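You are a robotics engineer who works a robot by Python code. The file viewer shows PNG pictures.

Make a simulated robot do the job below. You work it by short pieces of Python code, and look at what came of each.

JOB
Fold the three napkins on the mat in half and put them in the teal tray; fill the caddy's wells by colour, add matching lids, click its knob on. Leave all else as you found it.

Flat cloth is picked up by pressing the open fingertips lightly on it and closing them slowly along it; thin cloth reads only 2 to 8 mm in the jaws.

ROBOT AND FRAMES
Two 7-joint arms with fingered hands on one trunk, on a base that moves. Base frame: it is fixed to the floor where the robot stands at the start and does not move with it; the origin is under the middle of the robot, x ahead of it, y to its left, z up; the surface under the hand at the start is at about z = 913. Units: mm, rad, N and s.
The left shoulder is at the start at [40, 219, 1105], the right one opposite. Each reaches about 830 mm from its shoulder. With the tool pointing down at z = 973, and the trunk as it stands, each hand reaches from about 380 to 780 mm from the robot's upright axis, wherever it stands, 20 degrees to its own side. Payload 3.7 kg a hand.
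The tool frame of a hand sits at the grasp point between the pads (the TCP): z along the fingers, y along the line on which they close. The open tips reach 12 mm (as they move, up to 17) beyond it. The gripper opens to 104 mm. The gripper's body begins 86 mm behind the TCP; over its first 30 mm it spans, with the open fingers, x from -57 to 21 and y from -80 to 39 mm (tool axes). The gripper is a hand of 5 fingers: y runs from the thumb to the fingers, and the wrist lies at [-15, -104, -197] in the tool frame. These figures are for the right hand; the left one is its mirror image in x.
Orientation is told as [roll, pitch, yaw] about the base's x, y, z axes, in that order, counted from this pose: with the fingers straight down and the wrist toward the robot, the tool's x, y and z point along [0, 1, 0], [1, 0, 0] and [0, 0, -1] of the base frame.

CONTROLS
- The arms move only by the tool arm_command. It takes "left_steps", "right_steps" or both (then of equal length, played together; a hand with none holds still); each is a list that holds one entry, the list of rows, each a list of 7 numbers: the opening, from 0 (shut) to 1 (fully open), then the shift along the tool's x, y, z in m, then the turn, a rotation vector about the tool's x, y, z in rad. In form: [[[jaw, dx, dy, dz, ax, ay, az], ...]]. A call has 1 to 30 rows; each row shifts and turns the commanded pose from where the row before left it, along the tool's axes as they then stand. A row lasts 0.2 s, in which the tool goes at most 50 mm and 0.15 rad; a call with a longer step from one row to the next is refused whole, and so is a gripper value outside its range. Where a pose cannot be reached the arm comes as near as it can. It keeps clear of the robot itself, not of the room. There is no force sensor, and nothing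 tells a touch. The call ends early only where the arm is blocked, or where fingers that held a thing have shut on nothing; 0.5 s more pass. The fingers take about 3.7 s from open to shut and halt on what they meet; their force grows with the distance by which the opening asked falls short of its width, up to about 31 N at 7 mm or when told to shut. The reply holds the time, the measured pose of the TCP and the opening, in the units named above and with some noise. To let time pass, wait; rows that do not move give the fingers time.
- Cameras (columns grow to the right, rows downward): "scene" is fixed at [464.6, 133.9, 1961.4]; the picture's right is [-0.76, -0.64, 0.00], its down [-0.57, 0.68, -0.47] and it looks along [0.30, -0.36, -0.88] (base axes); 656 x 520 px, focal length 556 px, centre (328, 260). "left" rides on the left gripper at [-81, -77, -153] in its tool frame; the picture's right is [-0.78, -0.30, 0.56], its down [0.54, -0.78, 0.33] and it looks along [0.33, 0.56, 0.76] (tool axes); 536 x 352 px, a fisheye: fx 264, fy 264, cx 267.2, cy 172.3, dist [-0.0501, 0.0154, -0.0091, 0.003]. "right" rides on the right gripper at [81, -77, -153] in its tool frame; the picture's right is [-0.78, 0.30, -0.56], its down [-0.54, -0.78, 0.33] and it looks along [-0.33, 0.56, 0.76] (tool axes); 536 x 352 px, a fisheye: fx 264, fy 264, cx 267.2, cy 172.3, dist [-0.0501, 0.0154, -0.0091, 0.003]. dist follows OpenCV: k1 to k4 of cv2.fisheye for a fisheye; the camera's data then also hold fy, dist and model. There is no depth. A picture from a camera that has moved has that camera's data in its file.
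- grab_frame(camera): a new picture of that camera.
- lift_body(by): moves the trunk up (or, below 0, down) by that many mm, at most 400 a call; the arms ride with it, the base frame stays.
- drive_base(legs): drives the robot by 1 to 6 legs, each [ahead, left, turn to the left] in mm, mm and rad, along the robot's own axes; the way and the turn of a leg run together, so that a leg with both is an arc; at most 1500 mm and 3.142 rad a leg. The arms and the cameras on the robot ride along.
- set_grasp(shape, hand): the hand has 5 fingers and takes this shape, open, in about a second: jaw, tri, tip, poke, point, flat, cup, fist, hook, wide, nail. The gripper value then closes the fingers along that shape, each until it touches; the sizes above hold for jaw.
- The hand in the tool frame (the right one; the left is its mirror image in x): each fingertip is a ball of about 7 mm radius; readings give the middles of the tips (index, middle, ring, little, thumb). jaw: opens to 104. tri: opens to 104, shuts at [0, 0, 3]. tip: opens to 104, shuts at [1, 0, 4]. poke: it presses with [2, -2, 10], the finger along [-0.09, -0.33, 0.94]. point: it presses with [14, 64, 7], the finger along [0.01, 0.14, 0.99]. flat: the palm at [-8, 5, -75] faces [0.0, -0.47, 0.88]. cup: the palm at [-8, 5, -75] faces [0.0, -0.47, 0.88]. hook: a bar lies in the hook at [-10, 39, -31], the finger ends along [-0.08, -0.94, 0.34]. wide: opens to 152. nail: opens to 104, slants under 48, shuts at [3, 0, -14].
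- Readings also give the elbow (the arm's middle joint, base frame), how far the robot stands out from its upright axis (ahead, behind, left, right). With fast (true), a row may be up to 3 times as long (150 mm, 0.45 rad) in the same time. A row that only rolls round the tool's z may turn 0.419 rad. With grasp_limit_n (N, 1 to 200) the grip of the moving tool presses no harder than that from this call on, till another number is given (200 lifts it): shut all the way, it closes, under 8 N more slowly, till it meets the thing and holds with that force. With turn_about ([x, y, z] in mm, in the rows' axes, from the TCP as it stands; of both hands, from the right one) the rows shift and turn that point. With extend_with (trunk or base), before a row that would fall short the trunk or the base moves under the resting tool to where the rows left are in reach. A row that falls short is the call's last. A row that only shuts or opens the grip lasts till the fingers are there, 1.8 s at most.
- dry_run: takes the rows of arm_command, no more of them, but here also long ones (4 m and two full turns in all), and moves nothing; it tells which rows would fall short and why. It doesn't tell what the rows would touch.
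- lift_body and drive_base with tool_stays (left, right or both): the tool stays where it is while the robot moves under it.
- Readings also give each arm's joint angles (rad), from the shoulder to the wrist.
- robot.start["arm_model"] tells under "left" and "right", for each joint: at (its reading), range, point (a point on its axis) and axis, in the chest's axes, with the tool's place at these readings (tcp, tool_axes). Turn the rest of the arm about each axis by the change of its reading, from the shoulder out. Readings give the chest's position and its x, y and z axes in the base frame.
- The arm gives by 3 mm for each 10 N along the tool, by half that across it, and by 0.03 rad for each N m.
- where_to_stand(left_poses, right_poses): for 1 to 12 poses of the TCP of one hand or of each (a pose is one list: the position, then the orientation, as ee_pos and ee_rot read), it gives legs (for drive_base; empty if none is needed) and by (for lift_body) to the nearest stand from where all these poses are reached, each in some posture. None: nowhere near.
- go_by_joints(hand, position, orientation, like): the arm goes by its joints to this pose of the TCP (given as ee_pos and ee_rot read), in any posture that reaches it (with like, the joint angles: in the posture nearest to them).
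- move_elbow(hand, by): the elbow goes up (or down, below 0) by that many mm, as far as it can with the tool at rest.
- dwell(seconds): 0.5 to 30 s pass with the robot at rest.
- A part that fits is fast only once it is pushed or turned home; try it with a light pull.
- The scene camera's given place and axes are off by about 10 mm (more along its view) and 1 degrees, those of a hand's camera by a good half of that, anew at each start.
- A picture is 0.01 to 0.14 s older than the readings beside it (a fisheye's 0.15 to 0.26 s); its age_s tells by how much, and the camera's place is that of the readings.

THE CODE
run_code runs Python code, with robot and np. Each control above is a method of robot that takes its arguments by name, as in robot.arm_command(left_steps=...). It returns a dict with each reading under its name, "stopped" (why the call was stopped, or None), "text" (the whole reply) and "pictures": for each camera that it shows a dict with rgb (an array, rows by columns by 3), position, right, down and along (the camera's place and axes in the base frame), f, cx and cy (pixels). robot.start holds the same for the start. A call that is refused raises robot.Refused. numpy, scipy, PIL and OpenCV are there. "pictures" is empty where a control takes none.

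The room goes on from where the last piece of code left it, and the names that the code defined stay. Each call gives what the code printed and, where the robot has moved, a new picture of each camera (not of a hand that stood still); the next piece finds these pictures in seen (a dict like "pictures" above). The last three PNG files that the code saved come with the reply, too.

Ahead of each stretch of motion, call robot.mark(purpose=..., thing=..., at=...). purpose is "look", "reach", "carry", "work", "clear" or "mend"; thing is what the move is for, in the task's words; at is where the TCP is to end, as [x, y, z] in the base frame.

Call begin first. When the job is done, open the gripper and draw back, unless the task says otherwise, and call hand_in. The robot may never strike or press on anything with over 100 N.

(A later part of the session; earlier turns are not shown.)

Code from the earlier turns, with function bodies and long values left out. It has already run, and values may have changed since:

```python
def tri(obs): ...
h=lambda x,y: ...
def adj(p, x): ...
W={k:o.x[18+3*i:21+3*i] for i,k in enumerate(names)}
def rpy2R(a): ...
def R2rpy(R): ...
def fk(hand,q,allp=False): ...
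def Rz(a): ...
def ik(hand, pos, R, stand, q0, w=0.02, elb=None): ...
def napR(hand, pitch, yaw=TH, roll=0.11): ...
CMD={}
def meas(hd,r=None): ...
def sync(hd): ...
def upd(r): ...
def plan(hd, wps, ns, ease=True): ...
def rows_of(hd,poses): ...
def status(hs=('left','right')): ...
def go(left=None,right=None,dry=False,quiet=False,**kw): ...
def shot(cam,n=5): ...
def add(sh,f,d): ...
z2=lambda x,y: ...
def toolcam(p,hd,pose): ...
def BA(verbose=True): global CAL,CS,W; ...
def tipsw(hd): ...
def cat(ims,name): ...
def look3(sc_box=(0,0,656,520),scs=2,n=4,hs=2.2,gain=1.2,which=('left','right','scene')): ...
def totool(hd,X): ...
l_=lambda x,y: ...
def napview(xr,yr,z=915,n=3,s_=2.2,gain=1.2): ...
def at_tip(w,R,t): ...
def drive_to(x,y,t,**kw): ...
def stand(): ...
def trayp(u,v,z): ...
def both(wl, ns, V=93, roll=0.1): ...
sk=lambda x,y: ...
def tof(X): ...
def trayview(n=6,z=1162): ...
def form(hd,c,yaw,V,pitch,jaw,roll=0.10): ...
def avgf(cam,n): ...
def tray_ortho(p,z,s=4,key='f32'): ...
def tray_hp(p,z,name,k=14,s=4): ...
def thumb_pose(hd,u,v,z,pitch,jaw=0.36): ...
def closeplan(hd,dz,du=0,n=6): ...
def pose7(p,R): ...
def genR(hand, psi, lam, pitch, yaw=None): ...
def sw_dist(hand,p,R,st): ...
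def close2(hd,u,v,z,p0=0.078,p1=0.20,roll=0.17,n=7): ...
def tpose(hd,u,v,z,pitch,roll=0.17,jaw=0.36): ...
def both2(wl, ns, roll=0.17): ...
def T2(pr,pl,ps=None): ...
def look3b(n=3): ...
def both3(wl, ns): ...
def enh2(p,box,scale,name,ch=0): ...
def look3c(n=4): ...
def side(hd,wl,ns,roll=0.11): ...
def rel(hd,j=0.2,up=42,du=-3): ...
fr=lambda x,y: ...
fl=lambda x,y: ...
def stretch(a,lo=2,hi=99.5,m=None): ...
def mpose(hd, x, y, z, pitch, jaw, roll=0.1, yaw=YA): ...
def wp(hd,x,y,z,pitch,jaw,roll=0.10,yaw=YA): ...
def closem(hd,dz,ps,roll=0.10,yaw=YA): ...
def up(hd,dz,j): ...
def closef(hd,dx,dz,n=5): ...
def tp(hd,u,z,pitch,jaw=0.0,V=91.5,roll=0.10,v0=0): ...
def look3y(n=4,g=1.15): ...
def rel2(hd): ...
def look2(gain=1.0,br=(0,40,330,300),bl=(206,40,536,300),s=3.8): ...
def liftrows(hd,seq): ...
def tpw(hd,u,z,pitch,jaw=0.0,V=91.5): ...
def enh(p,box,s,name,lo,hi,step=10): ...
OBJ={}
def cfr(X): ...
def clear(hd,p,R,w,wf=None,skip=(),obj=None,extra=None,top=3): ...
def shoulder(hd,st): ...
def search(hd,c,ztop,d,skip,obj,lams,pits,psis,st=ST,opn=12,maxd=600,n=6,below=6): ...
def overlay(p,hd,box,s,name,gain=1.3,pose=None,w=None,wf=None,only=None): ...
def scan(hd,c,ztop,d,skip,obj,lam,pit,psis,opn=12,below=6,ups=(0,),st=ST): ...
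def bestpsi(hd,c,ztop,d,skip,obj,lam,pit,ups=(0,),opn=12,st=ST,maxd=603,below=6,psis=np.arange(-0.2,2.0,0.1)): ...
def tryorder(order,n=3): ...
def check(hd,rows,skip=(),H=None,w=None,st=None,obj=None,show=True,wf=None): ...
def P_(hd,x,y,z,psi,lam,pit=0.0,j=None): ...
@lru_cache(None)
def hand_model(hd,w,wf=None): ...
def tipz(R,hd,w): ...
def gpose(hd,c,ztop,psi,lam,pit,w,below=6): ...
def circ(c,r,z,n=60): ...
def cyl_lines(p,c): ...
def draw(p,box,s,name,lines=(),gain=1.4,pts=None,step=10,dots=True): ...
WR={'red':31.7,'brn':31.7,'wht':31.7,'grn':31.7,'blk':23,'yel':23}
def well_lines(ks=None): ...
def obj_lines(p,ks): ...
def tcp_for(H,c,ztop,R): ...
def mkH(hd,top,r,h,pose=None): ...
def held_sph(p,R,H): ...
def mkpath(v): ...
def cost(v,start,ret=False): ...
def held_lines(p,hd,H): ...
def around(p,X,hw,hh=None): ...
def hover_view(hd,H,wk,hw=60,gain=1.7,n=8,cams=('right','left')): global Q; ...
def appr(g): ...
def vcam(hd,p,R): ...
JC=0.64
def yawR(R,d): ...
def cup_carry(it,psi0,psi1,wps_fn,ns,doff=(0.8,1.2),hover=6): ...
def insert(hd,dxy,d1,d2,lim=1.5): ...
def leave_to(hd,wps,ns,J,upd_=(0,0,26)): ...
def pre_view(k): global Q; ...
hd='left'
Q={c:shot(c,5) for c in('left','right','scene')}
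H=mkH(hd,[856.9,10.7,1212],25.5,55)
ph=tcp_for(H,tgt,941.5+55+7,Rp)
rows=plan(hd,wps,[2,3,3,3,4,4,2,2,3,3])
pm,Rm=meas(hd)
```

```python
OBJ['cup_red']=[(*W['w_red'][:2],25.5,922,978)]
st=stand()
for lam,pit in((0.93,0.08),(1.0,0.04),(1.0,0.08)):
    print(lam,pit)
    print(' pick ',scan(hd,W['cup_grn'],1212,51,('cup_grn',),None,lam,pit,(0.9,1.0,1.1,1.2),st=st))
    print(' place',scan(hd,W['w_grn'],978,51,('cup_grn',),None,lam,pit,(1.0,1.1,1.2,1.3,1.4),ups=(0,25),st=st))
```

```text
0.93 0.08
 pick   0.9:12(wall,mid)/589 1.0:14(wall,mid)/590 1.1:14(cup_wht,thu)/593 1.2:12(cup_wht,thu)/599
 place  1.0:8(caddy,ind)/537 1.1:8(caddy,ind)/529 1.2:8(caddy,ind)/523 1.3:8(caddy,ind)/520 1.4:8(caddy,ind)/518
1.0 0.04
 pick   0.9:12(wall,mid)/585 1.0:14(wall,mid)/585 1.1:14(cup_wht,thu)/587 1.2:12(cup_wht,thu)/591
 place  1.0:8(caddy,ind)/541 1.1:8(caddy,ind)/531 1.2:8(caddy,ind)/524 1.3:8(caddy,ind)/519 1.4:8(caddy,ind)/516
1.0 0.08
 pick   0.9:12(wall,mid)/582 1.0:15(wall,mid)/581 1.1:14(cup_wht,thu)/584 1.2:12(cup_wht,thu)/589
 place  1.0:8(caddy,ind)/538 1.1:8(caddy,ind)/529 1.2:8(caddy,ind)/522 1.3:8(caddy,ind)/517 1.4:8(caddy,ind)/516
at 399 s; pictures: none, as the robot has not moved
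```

```python
for lam,pit in((0.93,0.08),(1.0,0.04)):
  for psi in(1.0,1.1,1.2,1.3,1.4):
    p,R=gpose(hd,W['w_grn'],978,psi,lam,pit,51,6)
    print(lam,psi,clear(hd,p,R,64,None,('cup_grn',),top=4))
gG=gpose(hd,W['cup_grn'],1212,1.05,0.97,0.06,51,6)
preG=gG[0]+appr(gG)*50+[0,0,16]
p0,R0_,_=CMD[hd]; b=appr((p0,R0_))
wps=[(p0+[0,0,12],R0_,JC),(p0+[-8,1,45],R0_,JC),(p0+[-45,4,62],R0_,JC),(np.array([700,-55,1050.]),R0_,JC),(np.array([688,-30,1130.]),yawR(R0_,0.2),JC),(np.array([712,12,1212.]),yawR(gG[1],-0.15),JC),(np.array([770,42,1222.]),gG[1],JC),(preG,gG[1],JC)]
rows=leave_to(hd,wps,[2,2,2,2,3,4,3,3],JC)
print(len(rows),preG)
```

```text
0.93 1.0 [(8.9, 'caddy', 'index'), (19.1, 'sh_yel', 'thumb'), (36.4, 'counter', 'index'), (60.8, 'post', 'thumb')]
0.93 1.1 [(8.9, 'caddy', 'index'), (16.1, 'sh_yel', 'thumb'), (36.4, 'counter', 'index'), (56.8, 'post', 'thumb')]
0.93 1.2 [(8.9, 'caddy', 'index'), (13.5, 'sh_yel', 'thumb'), (36.4, 'counter', 'index'), (52.9, 'post', 'thumb')]
0.93 1.3 [(8.9, 'caddy', 'index'), (11.1, 'sh_yel', 'thumb'), (36.4, 'counter', 'index'), (49.1, 'post', 'thumb')]
0.93 1.4 [(8.1, 'sh_yel', 'thumb'), (8.9, 'caddy', 'index'), (36.4, 'counter', 'index'), (45.5, 'post', 'thumb')]
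1.0 1.0 [(7.9, 'caddy', 'index'), (19.1, 'sh_yel', 'thumb'), (35.4, 'counter', 'index'), (60.8, 'post', 'thumb')]
1.0 1.1 [(7.9, 'caddy', 'index'), (16.0, 'sh_yel', 'thumb'), (35.4, 'counter', 'index'), (56.8, 'post', 'thumb')]
1.0 1.2 [(7.9, 'caddy', 'index'), (13.4, 'sh_yel', 'thumb'), (35.4, 'counter', 'index'), (52.9, 'post', 'thumb')]
1.0 1.3 [(7.9, 'caddy', 'index'), (11.2, 'sh_yel', 'thumb'), (35.4, 'counter', 'index'), (49.1, 'post', 'thumb')]
1.0 1.4 [(7.9, 'caddy', 'index'), (8.6, 'sh_yel', 'thumb'), (35.4, 'counter', 'index'), (45.5, 'post', 'thumb')]
left min clear (6.2, 'cup_red', 'middle') max reach 564
[(6.2, 'cup_red', 'middle'), (6.2, 'cup_red', 'middle'), (6.5, 'cup_red', 'index'), (13.3, 'cup_red', 'index'), (19.6, 'post', 'index'), (25.9, 'post', 'index'), (38.9, 'post', 'index'), (51.4, 'cup_brn', 'index'), (55.0, 'shelf', 'little'), (45.3, 'shelf', 'middle'), (34.6, 'shelf', 'middle'), (30.6, 'shelf', 'middle'), (30.2, 'shelf', 'middle'), (35.7, 'shelf', 'index'), (40.9, 'shelf', 'index'), (38.2, 'lid_wht', 'index'), (26.7, 'lid_wht', 'index'), (24.4, 'lid_wht', 'index'), (25.3, 'lid_wht', 'index'), (23.4, 'lid_brn', 'thumb'), (24.3, 'lid_brn', 'thumb')]
22 [ 820.18   60.9  1214.9 ]
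at 399 s; pictures: none, as the robot has not moved
```

```python
robot.mark(purpose='clear',thing='red cup',at=[700,-55,1050])
go([(p0+[0,0,-1.0],R0_,0.0)]+rows[:9],quiet=True)
robot.mark(purpose='reach',thing='green cup',at=gG[0].tolist())
go(rows[9:])
pre_view('cup_grn')
```

```text
t 405.2 stopped: None | base [56.7, -163.1, 0.033] chest [62.1, -163.1, 1232.9]
  left pos [ 817.5   59.  1215. ] dev [-2.68 -1.9   0.1 ] rotdev [0.001, -0.004, 0.0] w 68.5 elb [366.8, 207.1, 1284.0] q [1.749, 0.518, -1.553, 1.098, 1.127, -0.681, -0.552]
at 405 s; pictures: scene, left, a.png, b.png
```

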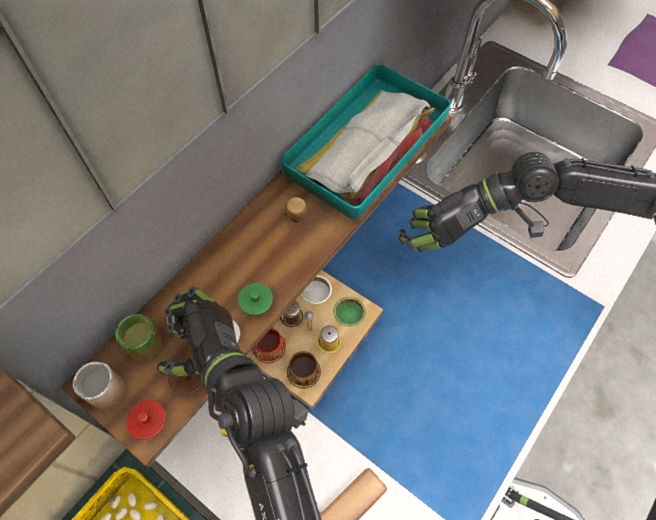

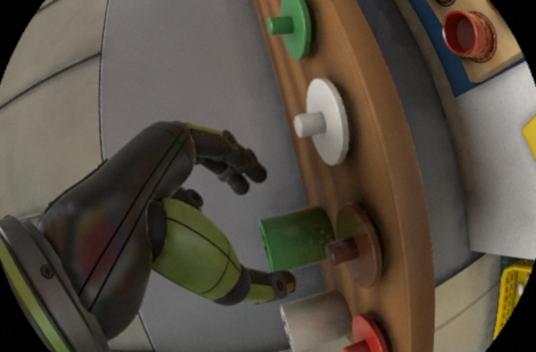

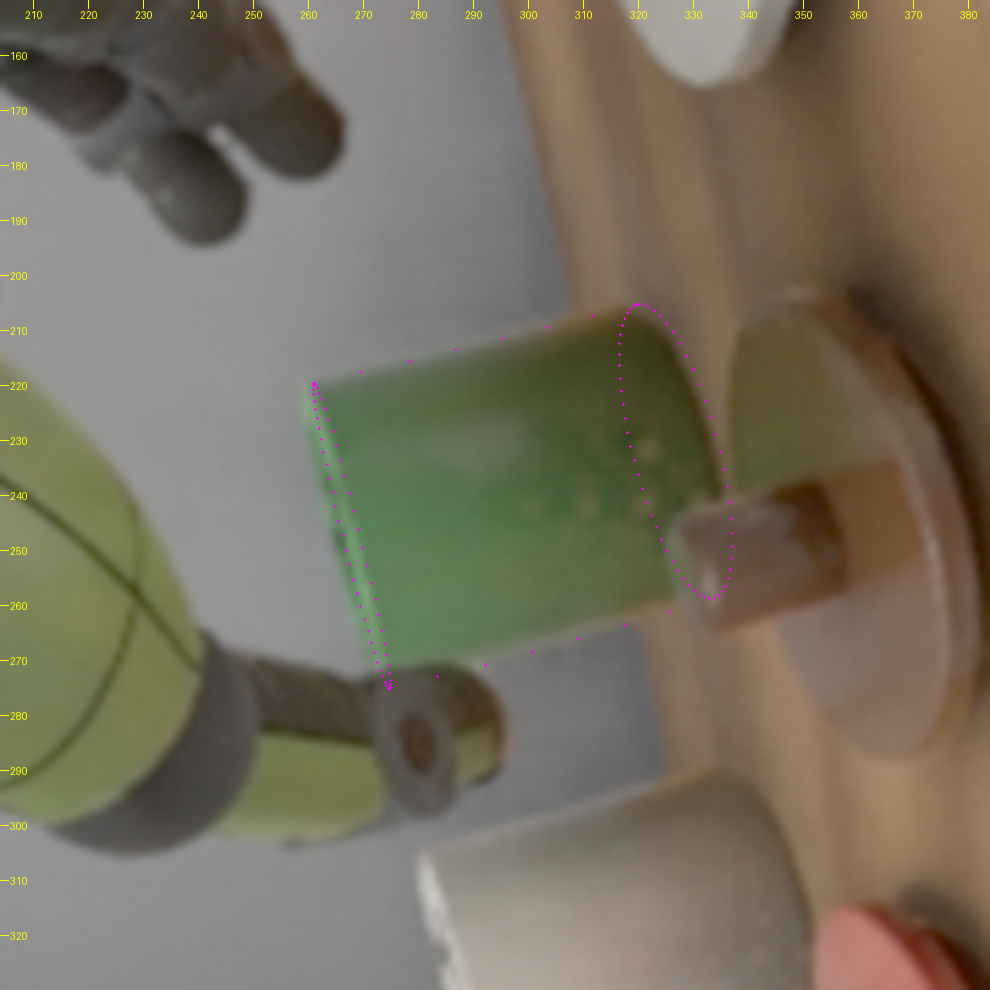

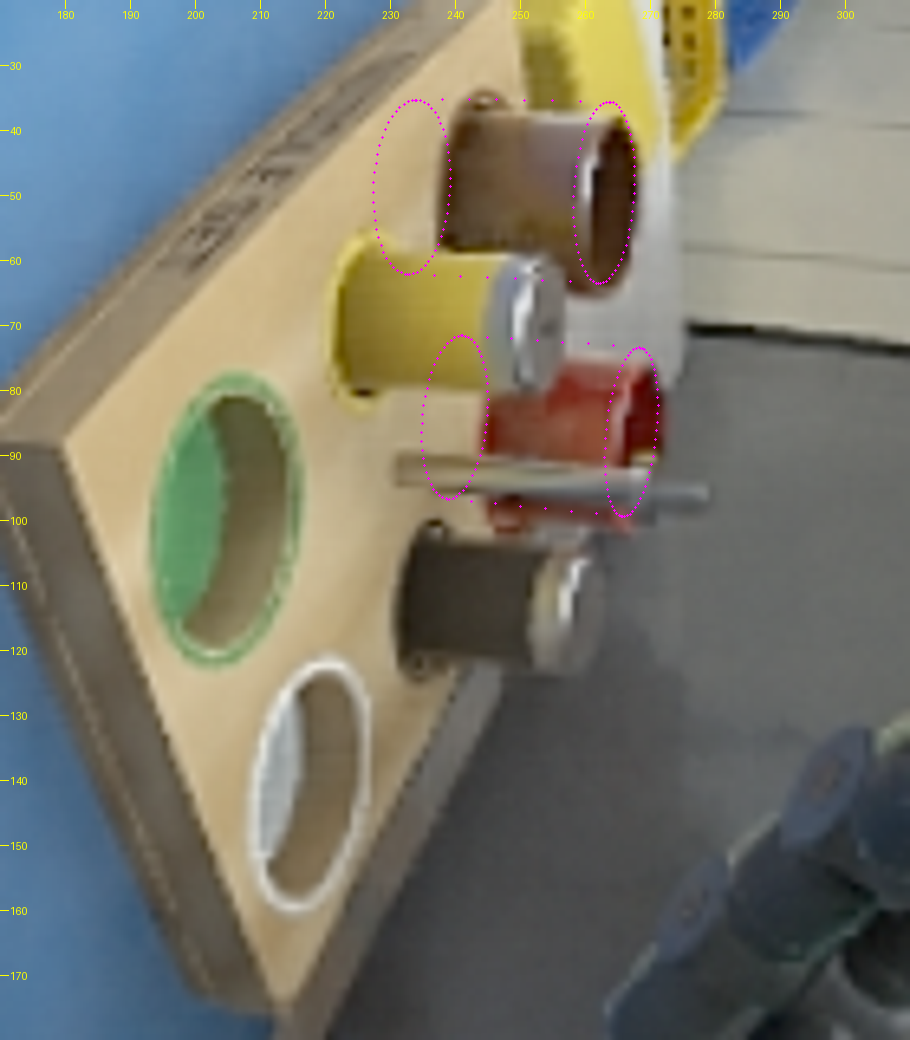

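```python
pg=gG[0]+[1.2,0.8,0]-2.0*appr(gG); R=gG[1]
rows=plan(hd,[(pg,R,0.62)],[6])
check(hd,rows,skip=('cup_grn',),show=False)
go(rows)
go([(pg,R,.56),(pg,R,0),(pg,R,0)],grasp_limit_n=12)
print(tipsw(hd).round(1))
Q={c:shot(c,5) for c in('left','right','scene')}
draw(Q['left'],around(Q['left'],W['cup_grn']-[0,0,25],70),7,'a.png',obj_lines(Q['left'],['cup_grn']),gain=1.8)
draw(Q['scene'],around(Q['scene'],W['cup_grn']-[0,0,25],45),10,'b.png',obj_lines(Q['scene'],['cup_grn']),gain=1.3)
```

```text
left min clear (12.4, 'cup_wht', 'thumb') max reach 591
t 407.1 stopped: None | base [56.7, -163.1, 0.033] chest [62.4, -163.2, 1232.9]
  left pos [ 864.7   85.9 1198.2] dev [-1.79 -1.67 -0.7 ] rotdev [0.003, -0.003, 0.002] w 66.6 elb [388.0, 165.1, 1269.1] q [1.681, 0.375, -1.47, 0.707, 1.356, -0.599, -0.946]
t 409.4 stopped: None | base [56.7, -163.1, 0.033] chest [62.5, -163.3, 1232.9]
  left pos [ 864.8   85.9 1198.1] dev [-1.69 -1.67 -0.8 ] rotdev [0.003, -0.003, 0.003] w 45.1 elb [388.0, 165.1, 1269.1] q [1.681, 0.375, -1.47, 0.707, 1.356, -0.6, -0.946]
[[ 878.4   60.8 1190.3]
 [ 887.2   66.2 1205.1]
 [ 827.7   75.  1253.3]
 [ 828.4   76.4 1265.1]
 [ 850.2  114.5 1193.8]]
at 409 s; pictures: scene, left, a.png, b.png
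```

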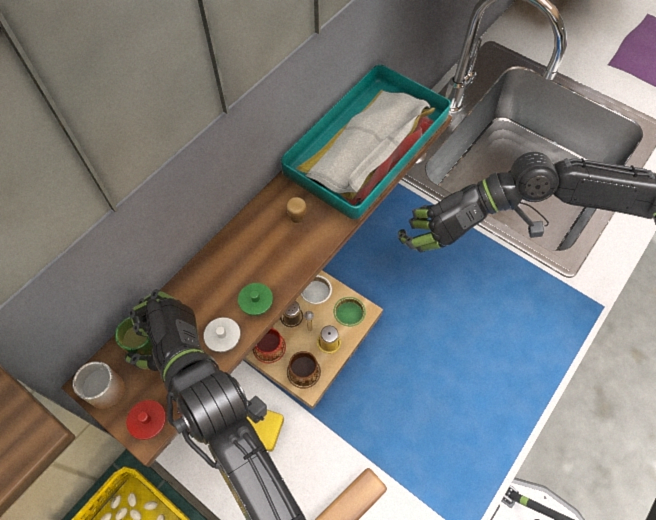

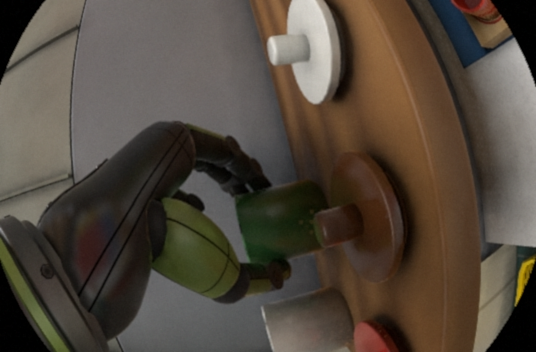

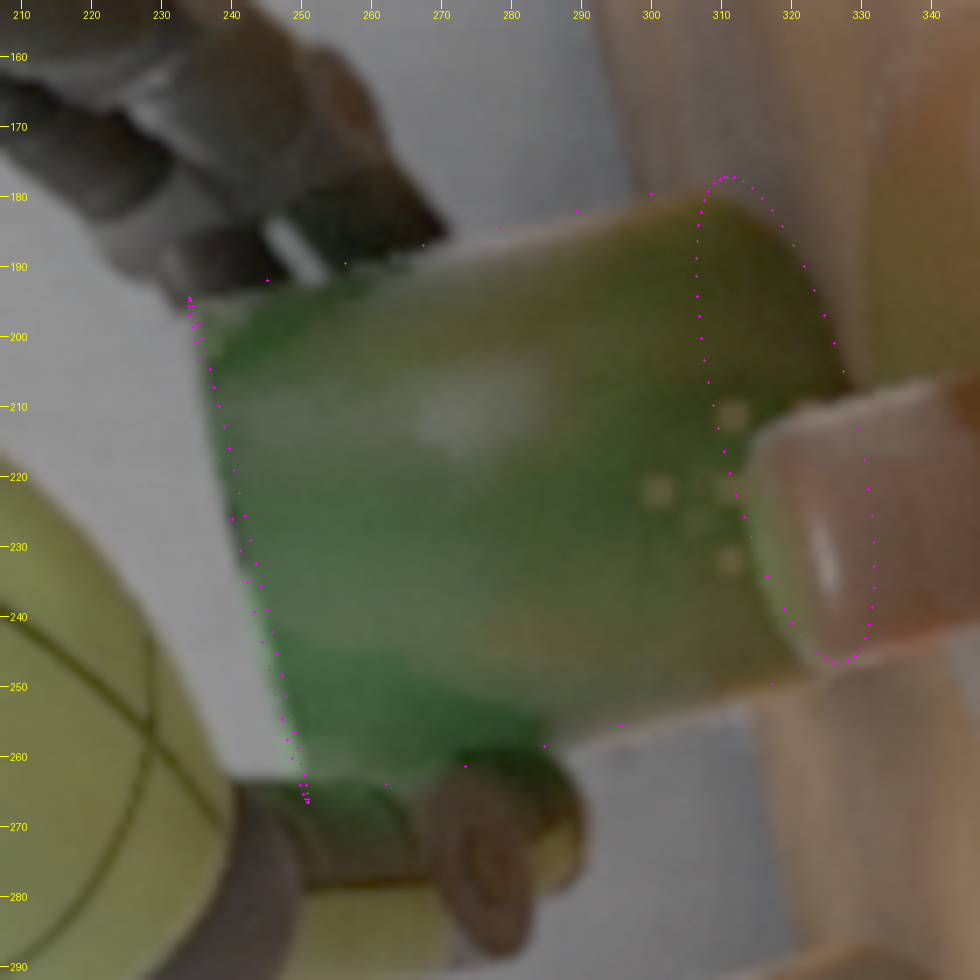

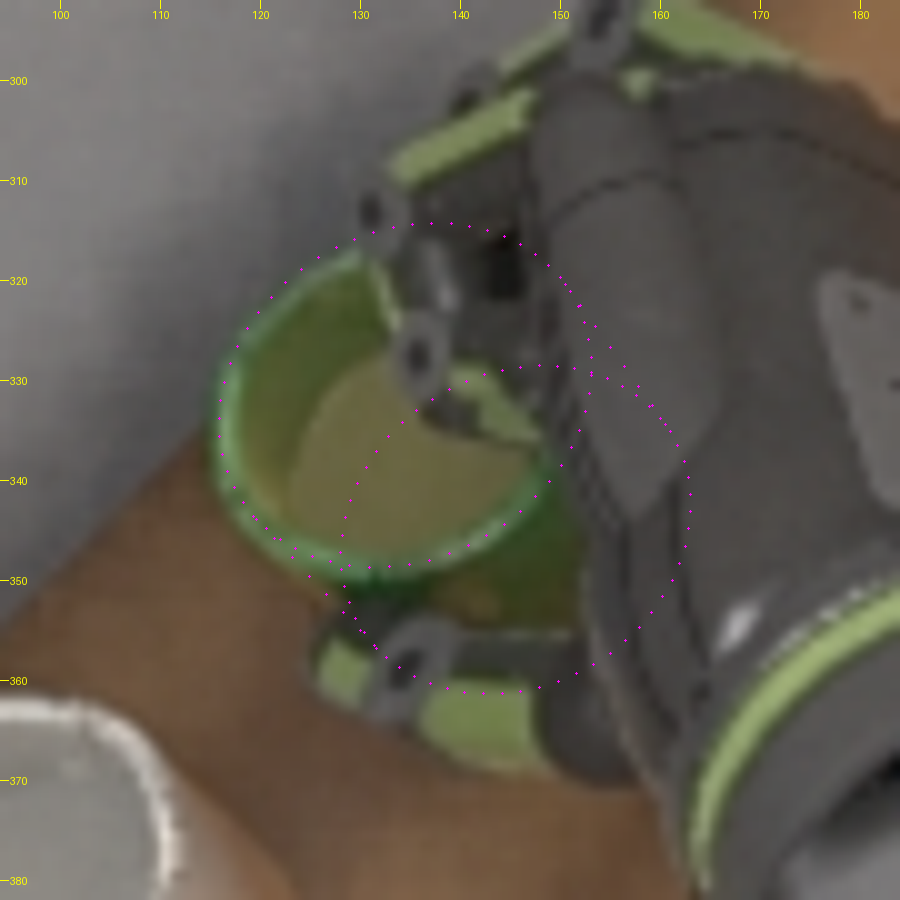

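```python
H=mkH(hd,[865.8,88.4,1212],25.5,56); print(H[0])
p0,R0_,_=CMD[hd]
tgt=W['w_grn'][:2]+[0.3,1.4]
Rp=yawR(R0_,-0.1); ph=tcp_for(H,tgt,941.5+55+6,Rp)
wps=[(p0+[-2,0,14],R0_,0),(p0+[-22,-8,41],R0_,0),(np.array([770,40,1241.]),R0_,0),(np.array([700,-25,1222.]),yawR(R0_,-0.05),0),(np.array([684,-130,1140.]),Rp,0),(np.array([700,-210,1060.]),Rp,0),(ph+[-1,1,22],Rp,0),(ph,Rp,0)]
rows=plan(hd,wps,[2,3,4,4,5,4,3,3])
o=check(hd,rows,skip=('cup_grn',),H=H,w=45)
r=go(rows,dry=True)
```

```text
[12.78 -0.75 -6.04]
(0, [866, 88, 1204], (2.2, 'shelf', 'held'), 590)
(1, [864, 88, 1213], (9.2, 'shelf', 'held'), 590)
(2, [861, 86, 1223], (18.9, 'shelf', 'held'), 588)
(3, [854, 83, 1234], (26.4, 'cup_wht', 'thumb'), 583)
(4, [844, 80, 1240], (31.8, 'lid_brn', 'held'), 575)
(5, [831, 73, 1240], (25.9, 'lid_brn', 'held'), 562)
(6, [811, 64, 1241], (16.8, 'lid_brn', 'held'), 543)
(7, [790, 52, 1241], (16.2, 'lid_brn', 'held'), 522)
(8, [770, 40, 1241], (16.4, 'lid_brn', 'held'), 502)
(9, [750, 26, 1239], (19.3, 'lid_wht', 'held'), 483)
(10, [729, 10, 1235], (23.1, 'lid_wht', 'held'), 462)
(11, [711, -7, 1229], (26.0, 'lid_wht', 'held'), 445)
(12, [700, -25, 1222], (30.0, 'shelf', 'held'), 435)
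(13, [695, -44, 1212], (28.3, 'shelf', 'held'), 430)
(14, [690, -65, 1197], (28.1, 'shelf', 'held'), 427)
(15, [687, -87, 1178], (32.0, 'shelf', 'held'), 426)
(16, [685, -109, 1159], (35.7, 'shelf', 'held'), 428)
(17, [684, -130, 1140], (37.5, 'shelf', 'middle'), 432)
(18, [686, -152, 1121], (38.1, 'shelf', 'middle'), 442)
(19, [690, -176, 1100], (40.5, 'shelf', 'held'), 456)
(20, [695, -196, 1079], (46.7, 'post', 'held'), 471)
(21, [700, -210, 1060], (35.7, 'sh_yel', 'held'), 484)
(22, [706, -219, 1041], (25.7, 'sh_yel', 'held'), 496)
(23, [713, -225, 1024], (24.9, 'sh_yel', 'held'), 508)
(24, [717, -228, 1011], (26.4, 'caddy', 'held'), 515)
(25, [717, -229, 1000], (16.2, 'caddy', 'held'), 518)
(26, [718, -229, 992], (7.9, 'caddy', 'held'), 520)
(27, [718, -229, 989], (4.4, 'caddy', 'held'), 521)
left 28 rows, max step 31.5 0.016
every row is in reach
left fingertips at the last pose, as now bent (base frame): [[729.0, -257.0, 980.0], [738.0, -253.0, 995.0], [680.0, -238.0, 1043.0], [681.0, -237.0, 1055.0], [706.0, -201.0, 984.0]]
at 409 s; pictures: scene
```

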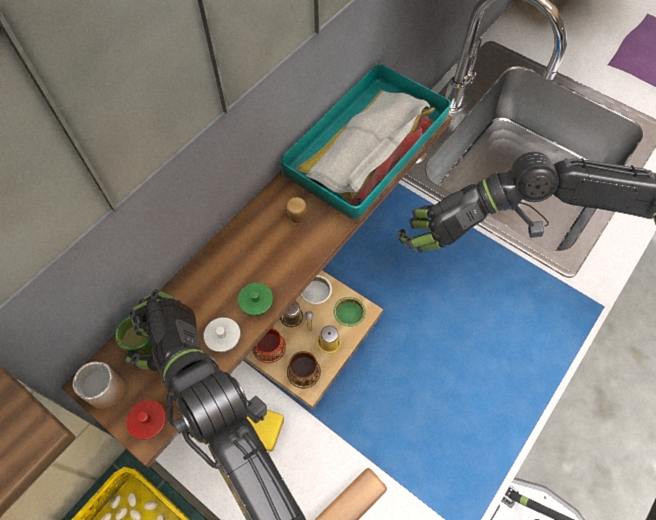

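```python
ph=ph+[0,0,2]
wps[-1]=(ph,Rp,0)
rows=plan(hd,wps,[2,3,4,4,5,4,3,3])
robot.mark(purpose='carry',thing='green cup',at=(ph-[0,0,26]).tolist())
go(rows)
pm,Rm=meas(hd); print((pm+Rm@H[0]).round(1),(Rm@H[4]).round(3),W['w_grn'])
hover_view(hd,H,'grn',hw=70,cams=('left','right','scene'))
```

```text
t 416.1 stopped: None | base [56.7, -163.1, 0.033] chest [62.3, -164.7, 1232.6]
  left pos [ 718.  -230.6  989.5] dev [ 0.33 -1.49 -1.11] rotdev [0.001, -0.005, 0.001] w 44.6 elb [403.1, 61.0, 1173.0] q [1.389, 0.04, -1.73, 1.243, 0.25, -0.874, 0.368]
[ 719.2 -228.2 1003.4] [-0.  0.  1.] [ 718.67 -228.09  941.29]
at 416 s; pictures: scene, left, a.png, b.png, c.png
```

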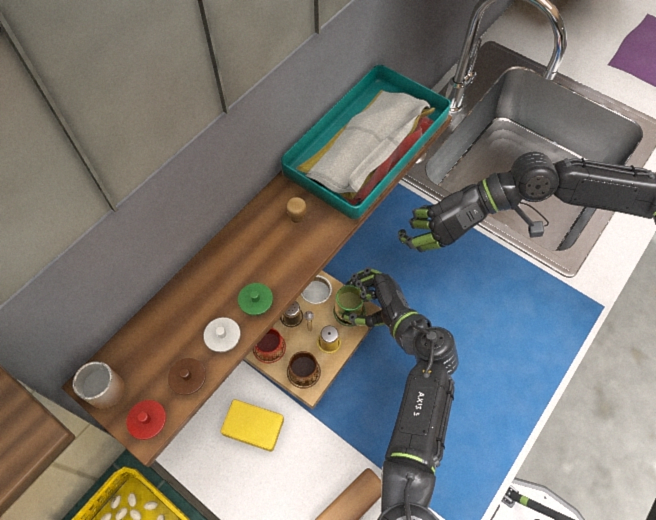

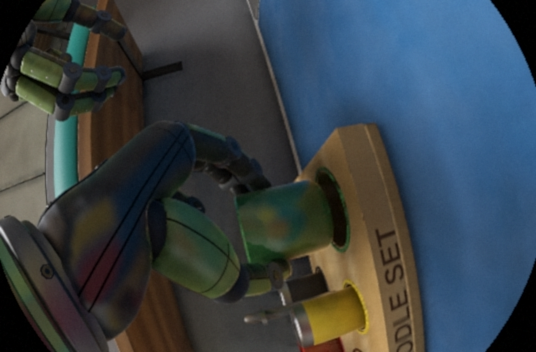

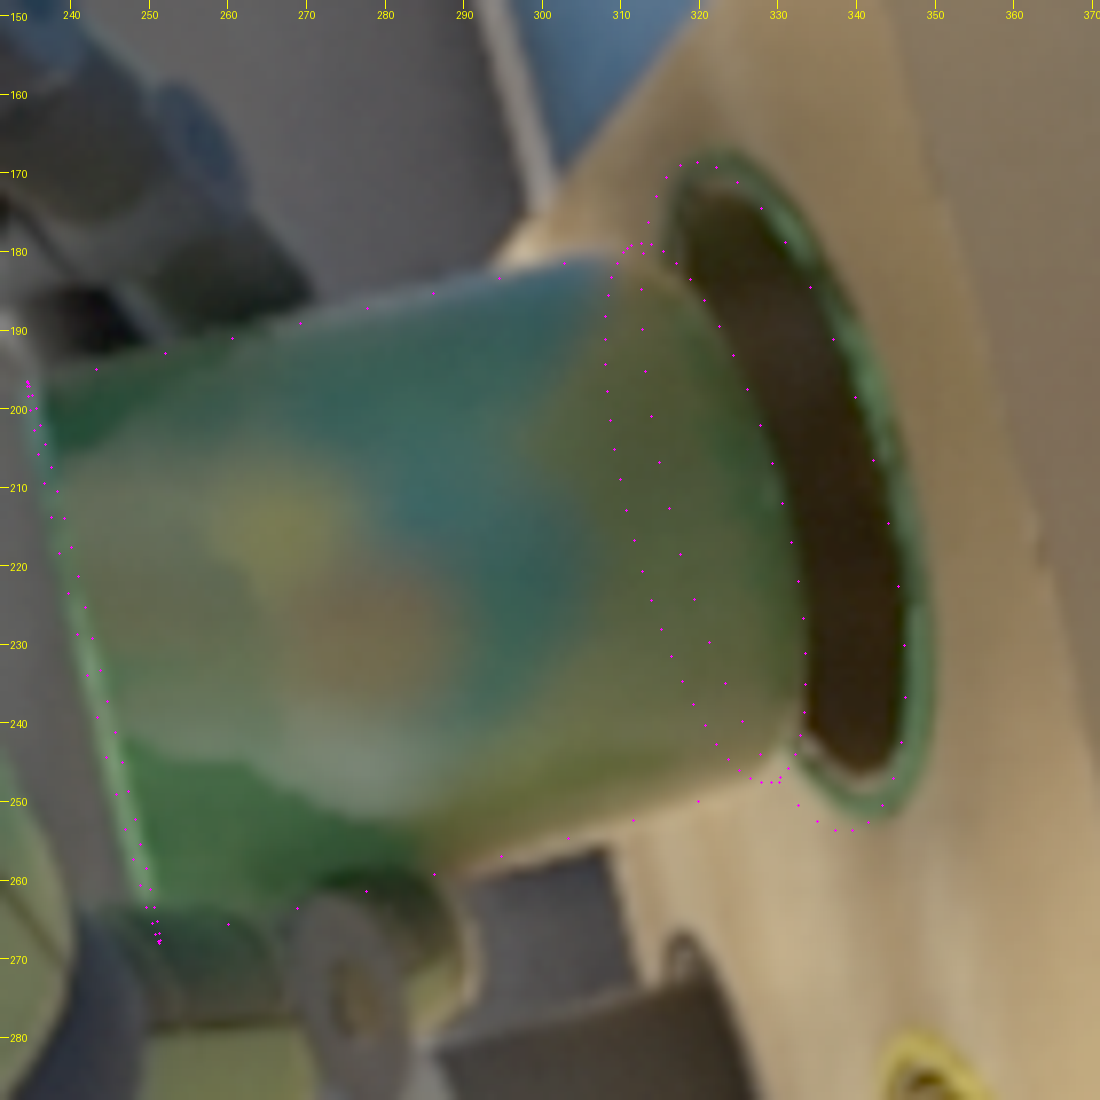

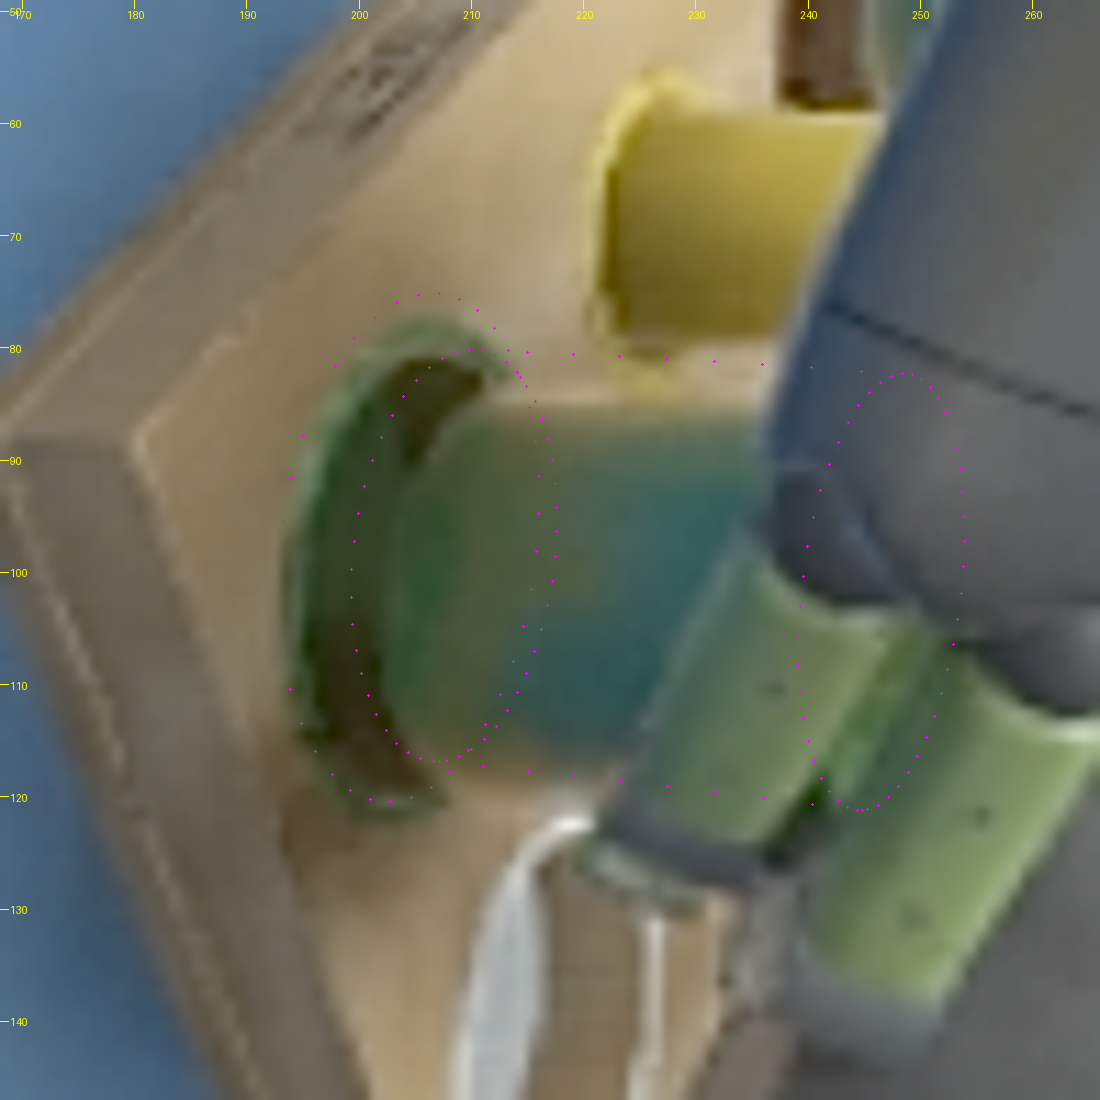

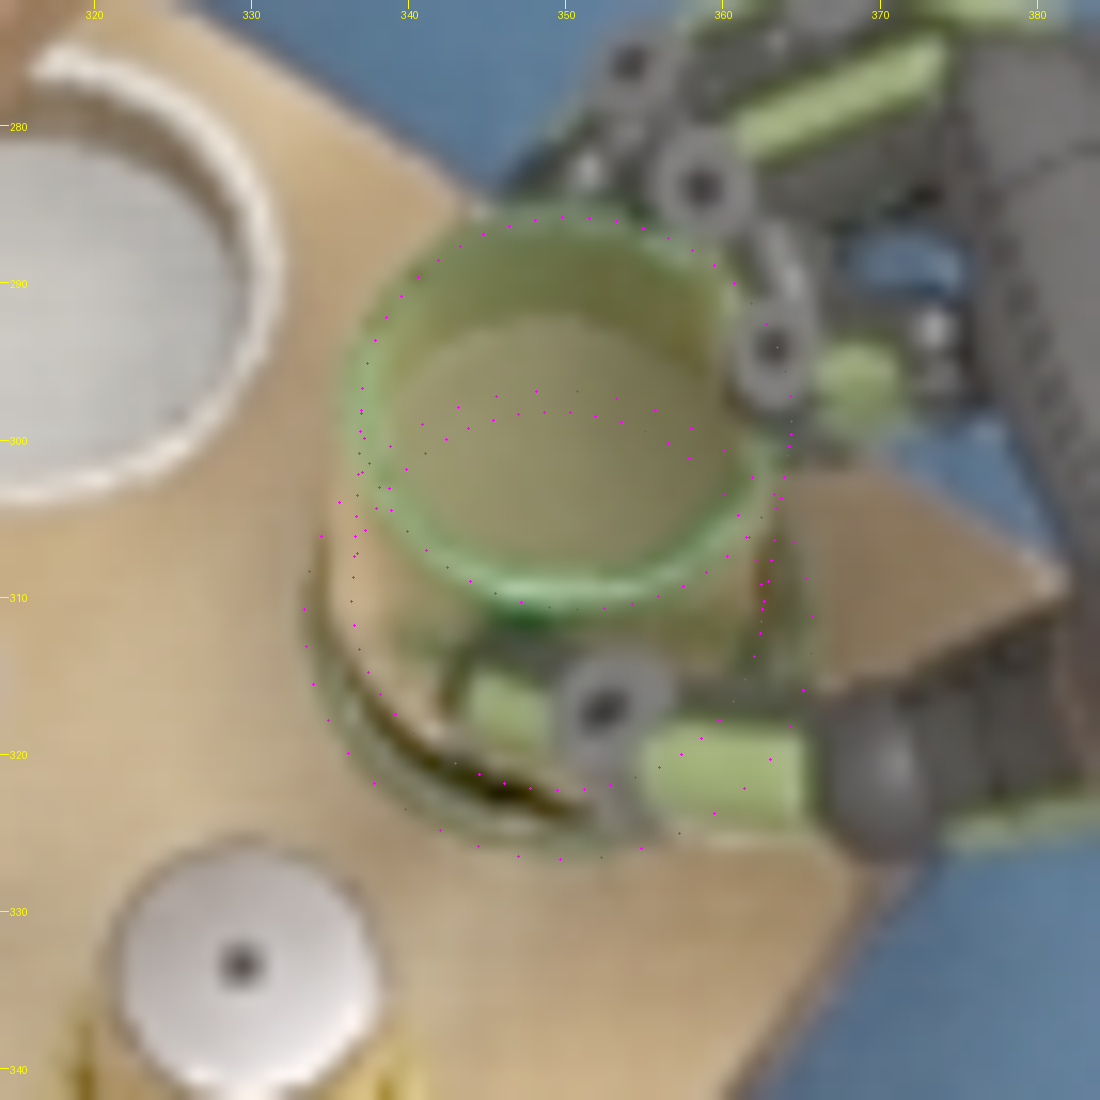

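```python
insert(hd,(-2.3,-0.4),15,28)
pm,Rm=meas(hd); print((pm+Rm@H[0]).round(1))
hover_view(hd,H,'grn',hw=70,cams=('left','right'))
```

```text
t 417.4 stopped: None | base [56.7, -163.1, 0.033] chest [62.3, -164.7, 1232.6]
  left pos [ 716.2 -231.5  974.4] dev [ 0.83 -1.99 -1.21] rotdev [0.001, -0.004, 0.001] w 44.6 elb [401.1, 58.9, 1162.9] q [1.358, 0.033, -1.735, 1.225, 0.211, -0.866, 0.386]
t 418.5 stopped: None | base [56.8, -163.1, 0.033] chest [62.0, -164.6, 1232.7]
  left pos [ 715.8 -231.5  963.3] dev [ 0.43 -1.99  0.69] rotdev [0.001, -0.005, 0.001] w 44.5 elb [399.0, 57.1, 1155.0] q [1.333, 0.026, -1.737, 1.204, 0.18, -0.855, 0.4]
[ 717.  -229.1  977.2]
at 419 s; pictures: scene, left, a.png, b.png
```

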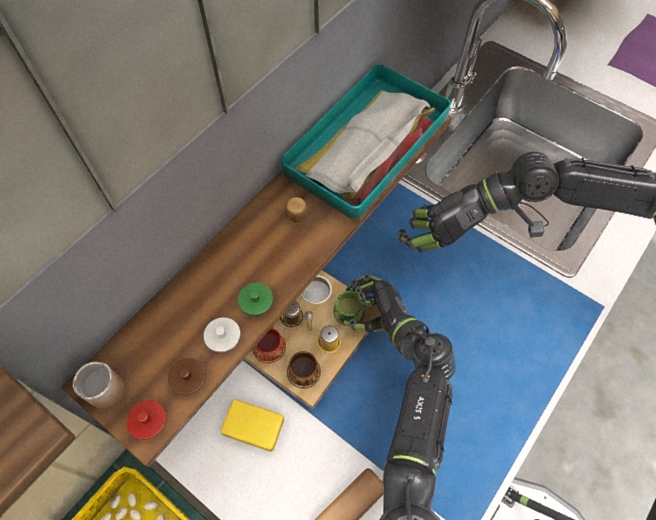

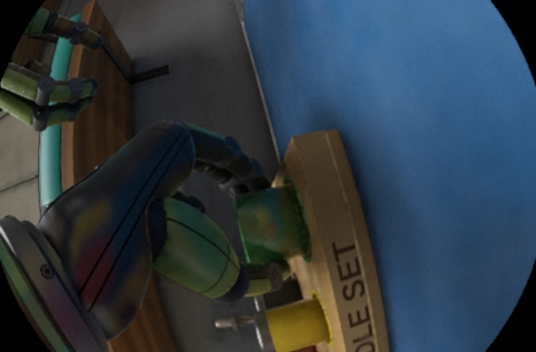

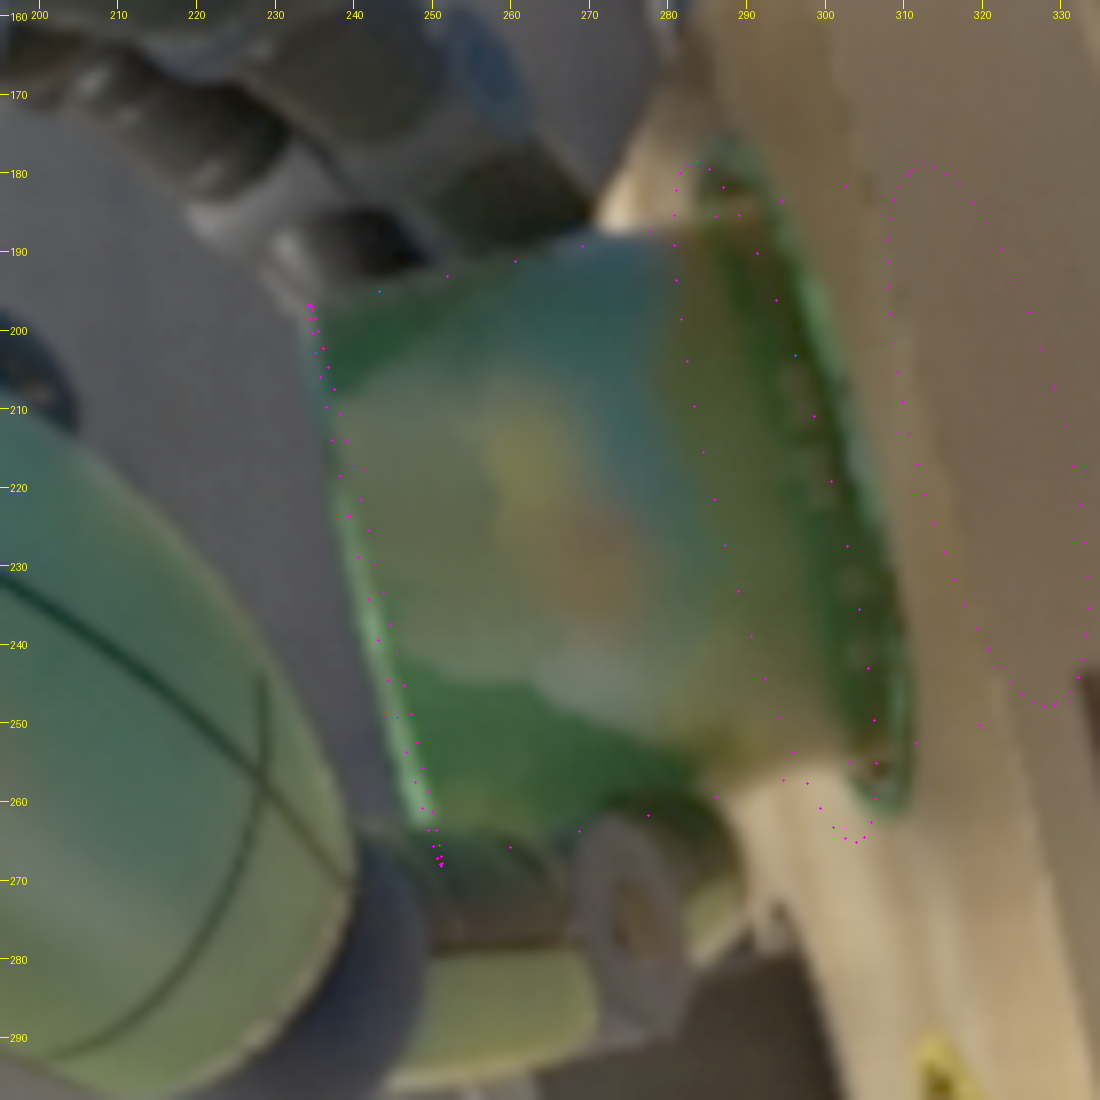

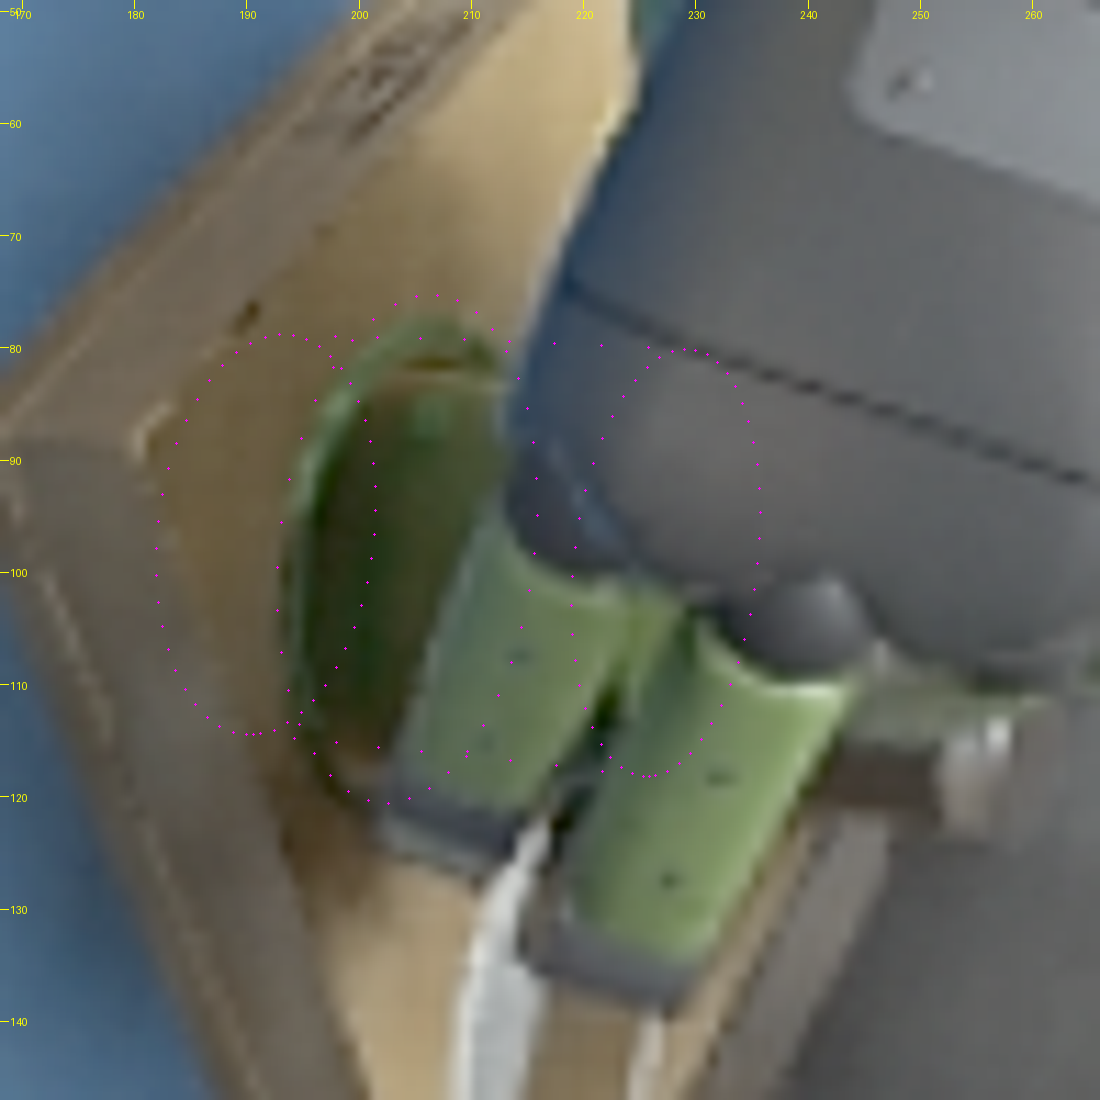

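```python
OBJ['cup_grn']=[(*W['w_grn'][:2],25.5,922,978)]
st=stand()
for lam,pit in((0.93,0.08),(0.97,0.06),(1.0,0.04),(1.0,0.08),(0.9,0.08)):
    print(lam,pit)
    print(' pick ',scan(hd,W['cup_wht'],1212,51,('cup_wht',),None,lam,pit,(0.9,1.0,1.1,1.2),st=st))
    for psi in(1.2,1.3,1.4,1.5,1.6):
        p,R=gpose(hd,W['w_wht'],978,psi,lam,pit,51,6)
        print('   ',psi,clear(hd,p,R,64,None,('cup_wht','caddy'),top=3),clear(hd,p+[-8,0,68],R,45,None,('cup_wht','caddy'),top=1),round(sw_dist(hd,p,R,st)))
```

```text
0.93 0.08
 pick   0.9:19(wall,mid)/587 1.0:22(wall,mid)/590 1.1:25(wall,mid)/596 1.2:27(shelf,ind)/604
    1.2 [(4.8, 'cup_grn', 'thumbbase'), (16.7, 'sh_blk', 'thumb'), (23.9, 'sh_yel', 'thumbbase')] [(8.5, 'shelf', 'palm')] 590
    1.3 [(7.6, 'cup_grn', 'thumbbase'), (14.1, 'sh_blk', 'thumb'), (20.9, 'post', 'thumb')] [(9.1, 'shelf', 'palm')] 588
    1.4 [(10.4, 'cup_grn', 'thumbbase'), (11.8, 'sh_blk', 'thumb'), (15.7, 'post', 'thumbbase')] [(9.8, 'shelf', 'palm')] 588
    1.5 [(8.7, 'sh_blk', 'thumb'), (10.7, 'post', 'thumbbase'), (13.4, 'cup_grn', 'thumbbase')] [(10.3, 'shelf', 'palm')] 591
    1.6 [(5.9, 'sh_blk', 'thumb'), (6.6, 'post', 'thumbbase'), (11.8, 'cup_grn', 'index')] [(10.7, 'shelf', 'palm')] 596
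0.97 0.06
 pick   0.9:20(wall,mid)/584 1.0:22(wall,mid)/586 1.1:25(wall,mid)/591 1.2:27(shelf,ind)/599
    1.2 [(3.5, 'cup_grn', 'thumbbase'), (16.7, 'sh_blk', 'thumb'), (24.2, 'sh_yel', 'thumbbase')] [(10.9, 'shelf', 'palm')] 590
    1.3 [(6.1, 'cup_grn', 'thumbbase'), (14.1, 'sh_blk', 'thumb'), (21.5, 'post', 'thumb')] [(11.8, 'shelf', 'palm')] 587
    1.4 [(8.7, 'cup_grn', 'thumbbase'), (11.8, 'sh_blk', 'thumb'), (16.9, 'post', 'thumbbase')] [(12.6, 'shelf', 'palm')] 587
    1.5 [(9.0, 'sh_blk', 'thumb'), (11.5, 'cup_grn', 'thumbbase'), (11.7, 'post', 'thumbbase')] [(13.3, 'shelf', 'palm')] 589
    1.6 [(6.1, 'sh_blk', 'thumb'), (7.3, 'post', 'thumbbase'), (9.3, 'cup_grn', 'index')] [(13.9, 'shelf', 'palm')] 593
1.0 0.04
 pick   0.9:20(wall,mid)/582 1.0:22(wall,mid)/584 1.1:25(wall,mid)/588 1.2:27(shelf,ind)/595
    1.2 [(2.9, 'cup_grn', 'thumbbase'), (16.7, 'sh_blk', 'thumb'), (24.6, 'post', 'thumb')] [(12.7, 'shelf', 'palm')] 590
    1.3 [(5.3, 'cup_grn', 'thumbbase'), (14.0, 'sh_blk', 'thumb'), (21.7, 'sh_yel', 'thumbbase')] [(13.7, 'shelf', 'palm')] 587
    1.4 [(7.7, 'cup_grn', 'thumbbase'), (11.9, 'sh_blk', 'thumb'), (17.8, 'post', 'thumbbase')] [(14.6, 'shelf', 'palm')] 585
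    1.5 [(9.2, 'sh_blk', 'thumb'), (10.3, 'cup_grn', 'thumbbase'), (12.4, 'post', 'thumbbase')] [(15.5, 'shelf', 'palm')] 587
    1.6 [(6.3, 'sh_blk', 'thumb'), (7.5, 'cup_grn', 'index'), (7.8, 'post', 'thumbbase')] [(16.3, 'shelf', 'palm')] 591
1.0 0.08
 pick   0.9:20(wall,mid)/578 1.0:22(wall,mid)/581 1.1:26(wall,mid)/586 1.2:27(shelf,ind)/594
    1.2 [(0.5, 'cup_grn', 'thumbbase'), (16.7, 'sh_blk', 'thumb'), (23.3, 'sh_yel', 'thumbbase')] [(13.9, 'shelf', 'palm')] 588
    1.3 [(3.0, 'cup_grn', 'thumbbase'), (14.1, 'sh_blk', 'thumb'), (20.4, 'sh_yel', 'thumbbase')] [(14.6, 'shelf', 'palm')] 585
    1.4 [(5.7, 'cup_grn', 'thumbbase'), (11.9, 'sh_blk', 'thumb'), (17.6, 'post', 'thumb')] [(15.4, 'shelf', 'palm')] 585
    1.5 [(8.5, 'cup_grn', 'thumbbase'), (9.1, 'sh_blk', 'thumb'), (12.8, 'post', 'thumbbase')] [(16.2, 'shelf', 'palm')] 587
    1.6 [(6.1, 'sh_blk', 'thumb'), (7.1, 'cup_grn', 'index'), (8.0, 'post', 'thumbbase')] [(16.8, 'shelf', 'palm')] 591
0.9 0.08
 pick   0.9:19(wall,mid)/591 1.0:22(wall,mid)/595 1.1:25(wall,mid)/600 1.2:28(shelf,ind)/608
    1.2 [(6.6, 'cup_grn', 'thumbbase'), (16.7, 'sh_blk', 'thumb'), (23.9, 'post', 'thumb')] [(6.0, 'shelf', 'palm')] 592
    1.3 [(9.5, 'cup_grn', 'thumbbase'), (14.1, 'sh_blk', 'thumb'), (20.5, 'post', 'thumbbase')] [(6.7, 'shelf', 'palm')] 590
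    1.4 [(11.7, 'sh_blk', 'thumb'), (12.5, 'cup_grn', 'thumbbase'), (14.9, 'post', 'thumbbase')] [(7.3, 'shelf', 'palm')] 590
    1.5 [(8.6, 'sh_blk', 'thumb'), (9.9, 'post', 'thumbbase'), (15.5, 'cup_grn', 'thumbbase')] [(7.8, 'shelf', 'palm')] 593
    1.6 [(5.8, 'sh_blk', 'thumb'), (6.0, 'post', 'thumbbase'), (13.8, 'cup_grn', 'index')] [(8.0, 'shelf', 'palm')] 599
at 419 s; pictures: none, as the robot has not moved
```

```python
gW=gpose(hd,W['cup_wht'],1212,1.05,0.93,0.07,51,6)
preW=gW[0]+appr(gW)*50+[0,0,16]
p0,R0_,_=CMD[hd]; b=appr((p0,R0_))
wps=[(p0+[0,0,12],R0_,JC),(p0+[-12,2,48],R0_,JC),(np.array([680,-170,1085.]),R0_,JC),(np.array([675,-40,1170.]),gW[1],JC),(np.array([705,75,1220.]),gW[1],JC),(np.array([760,120,1222.]),gW[1],JC),(preW,gW[1],JC)]
rows=leave_to(hd,wps,[2,2,3,4,4,3,3],JC)
print(len(rows),preW)
```

```text
left min clear (7.2, 'cup_grn', 'middle') max reach 549
[(7.2, 'cup_grn', 'middle'), (7.2, 'cup_grn', 'middle'), (7.3, 'cup_grn', 'index'), (12.3, 'cup_grn', 'index'), (30.4, 'cup_grn', 'index'), (53.4, 'sh_yel', 'thumb'), (59.3, 'shelf', 'middle'), (45.6, 'shelf', 'middle'), (38.9, 'shelf', 'middle'), (37.4, 'shelf', 'middle'), (37.9, 'shelf', 'middle'), (42.9, 'shelf', 'middle'), (46.7, 'shelf', 'index'), (49.4, 'shelf', 'index'), (51.3, 'shelf', 'index'), (42.4, 'lid_brn', 'index'), (29.0, 'lid_brn', 'index'), (25.5, 'lid_brn', 'index'), (25.2, 'lid_brn', 'index'), (22.7, 'lid_red', 'thumb'), (22.7, 'lid_red', 'thumb')]
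22 [ 808.82  142.86 1214.92]
at 419 s; pictures: none, as the robot has not moved
```

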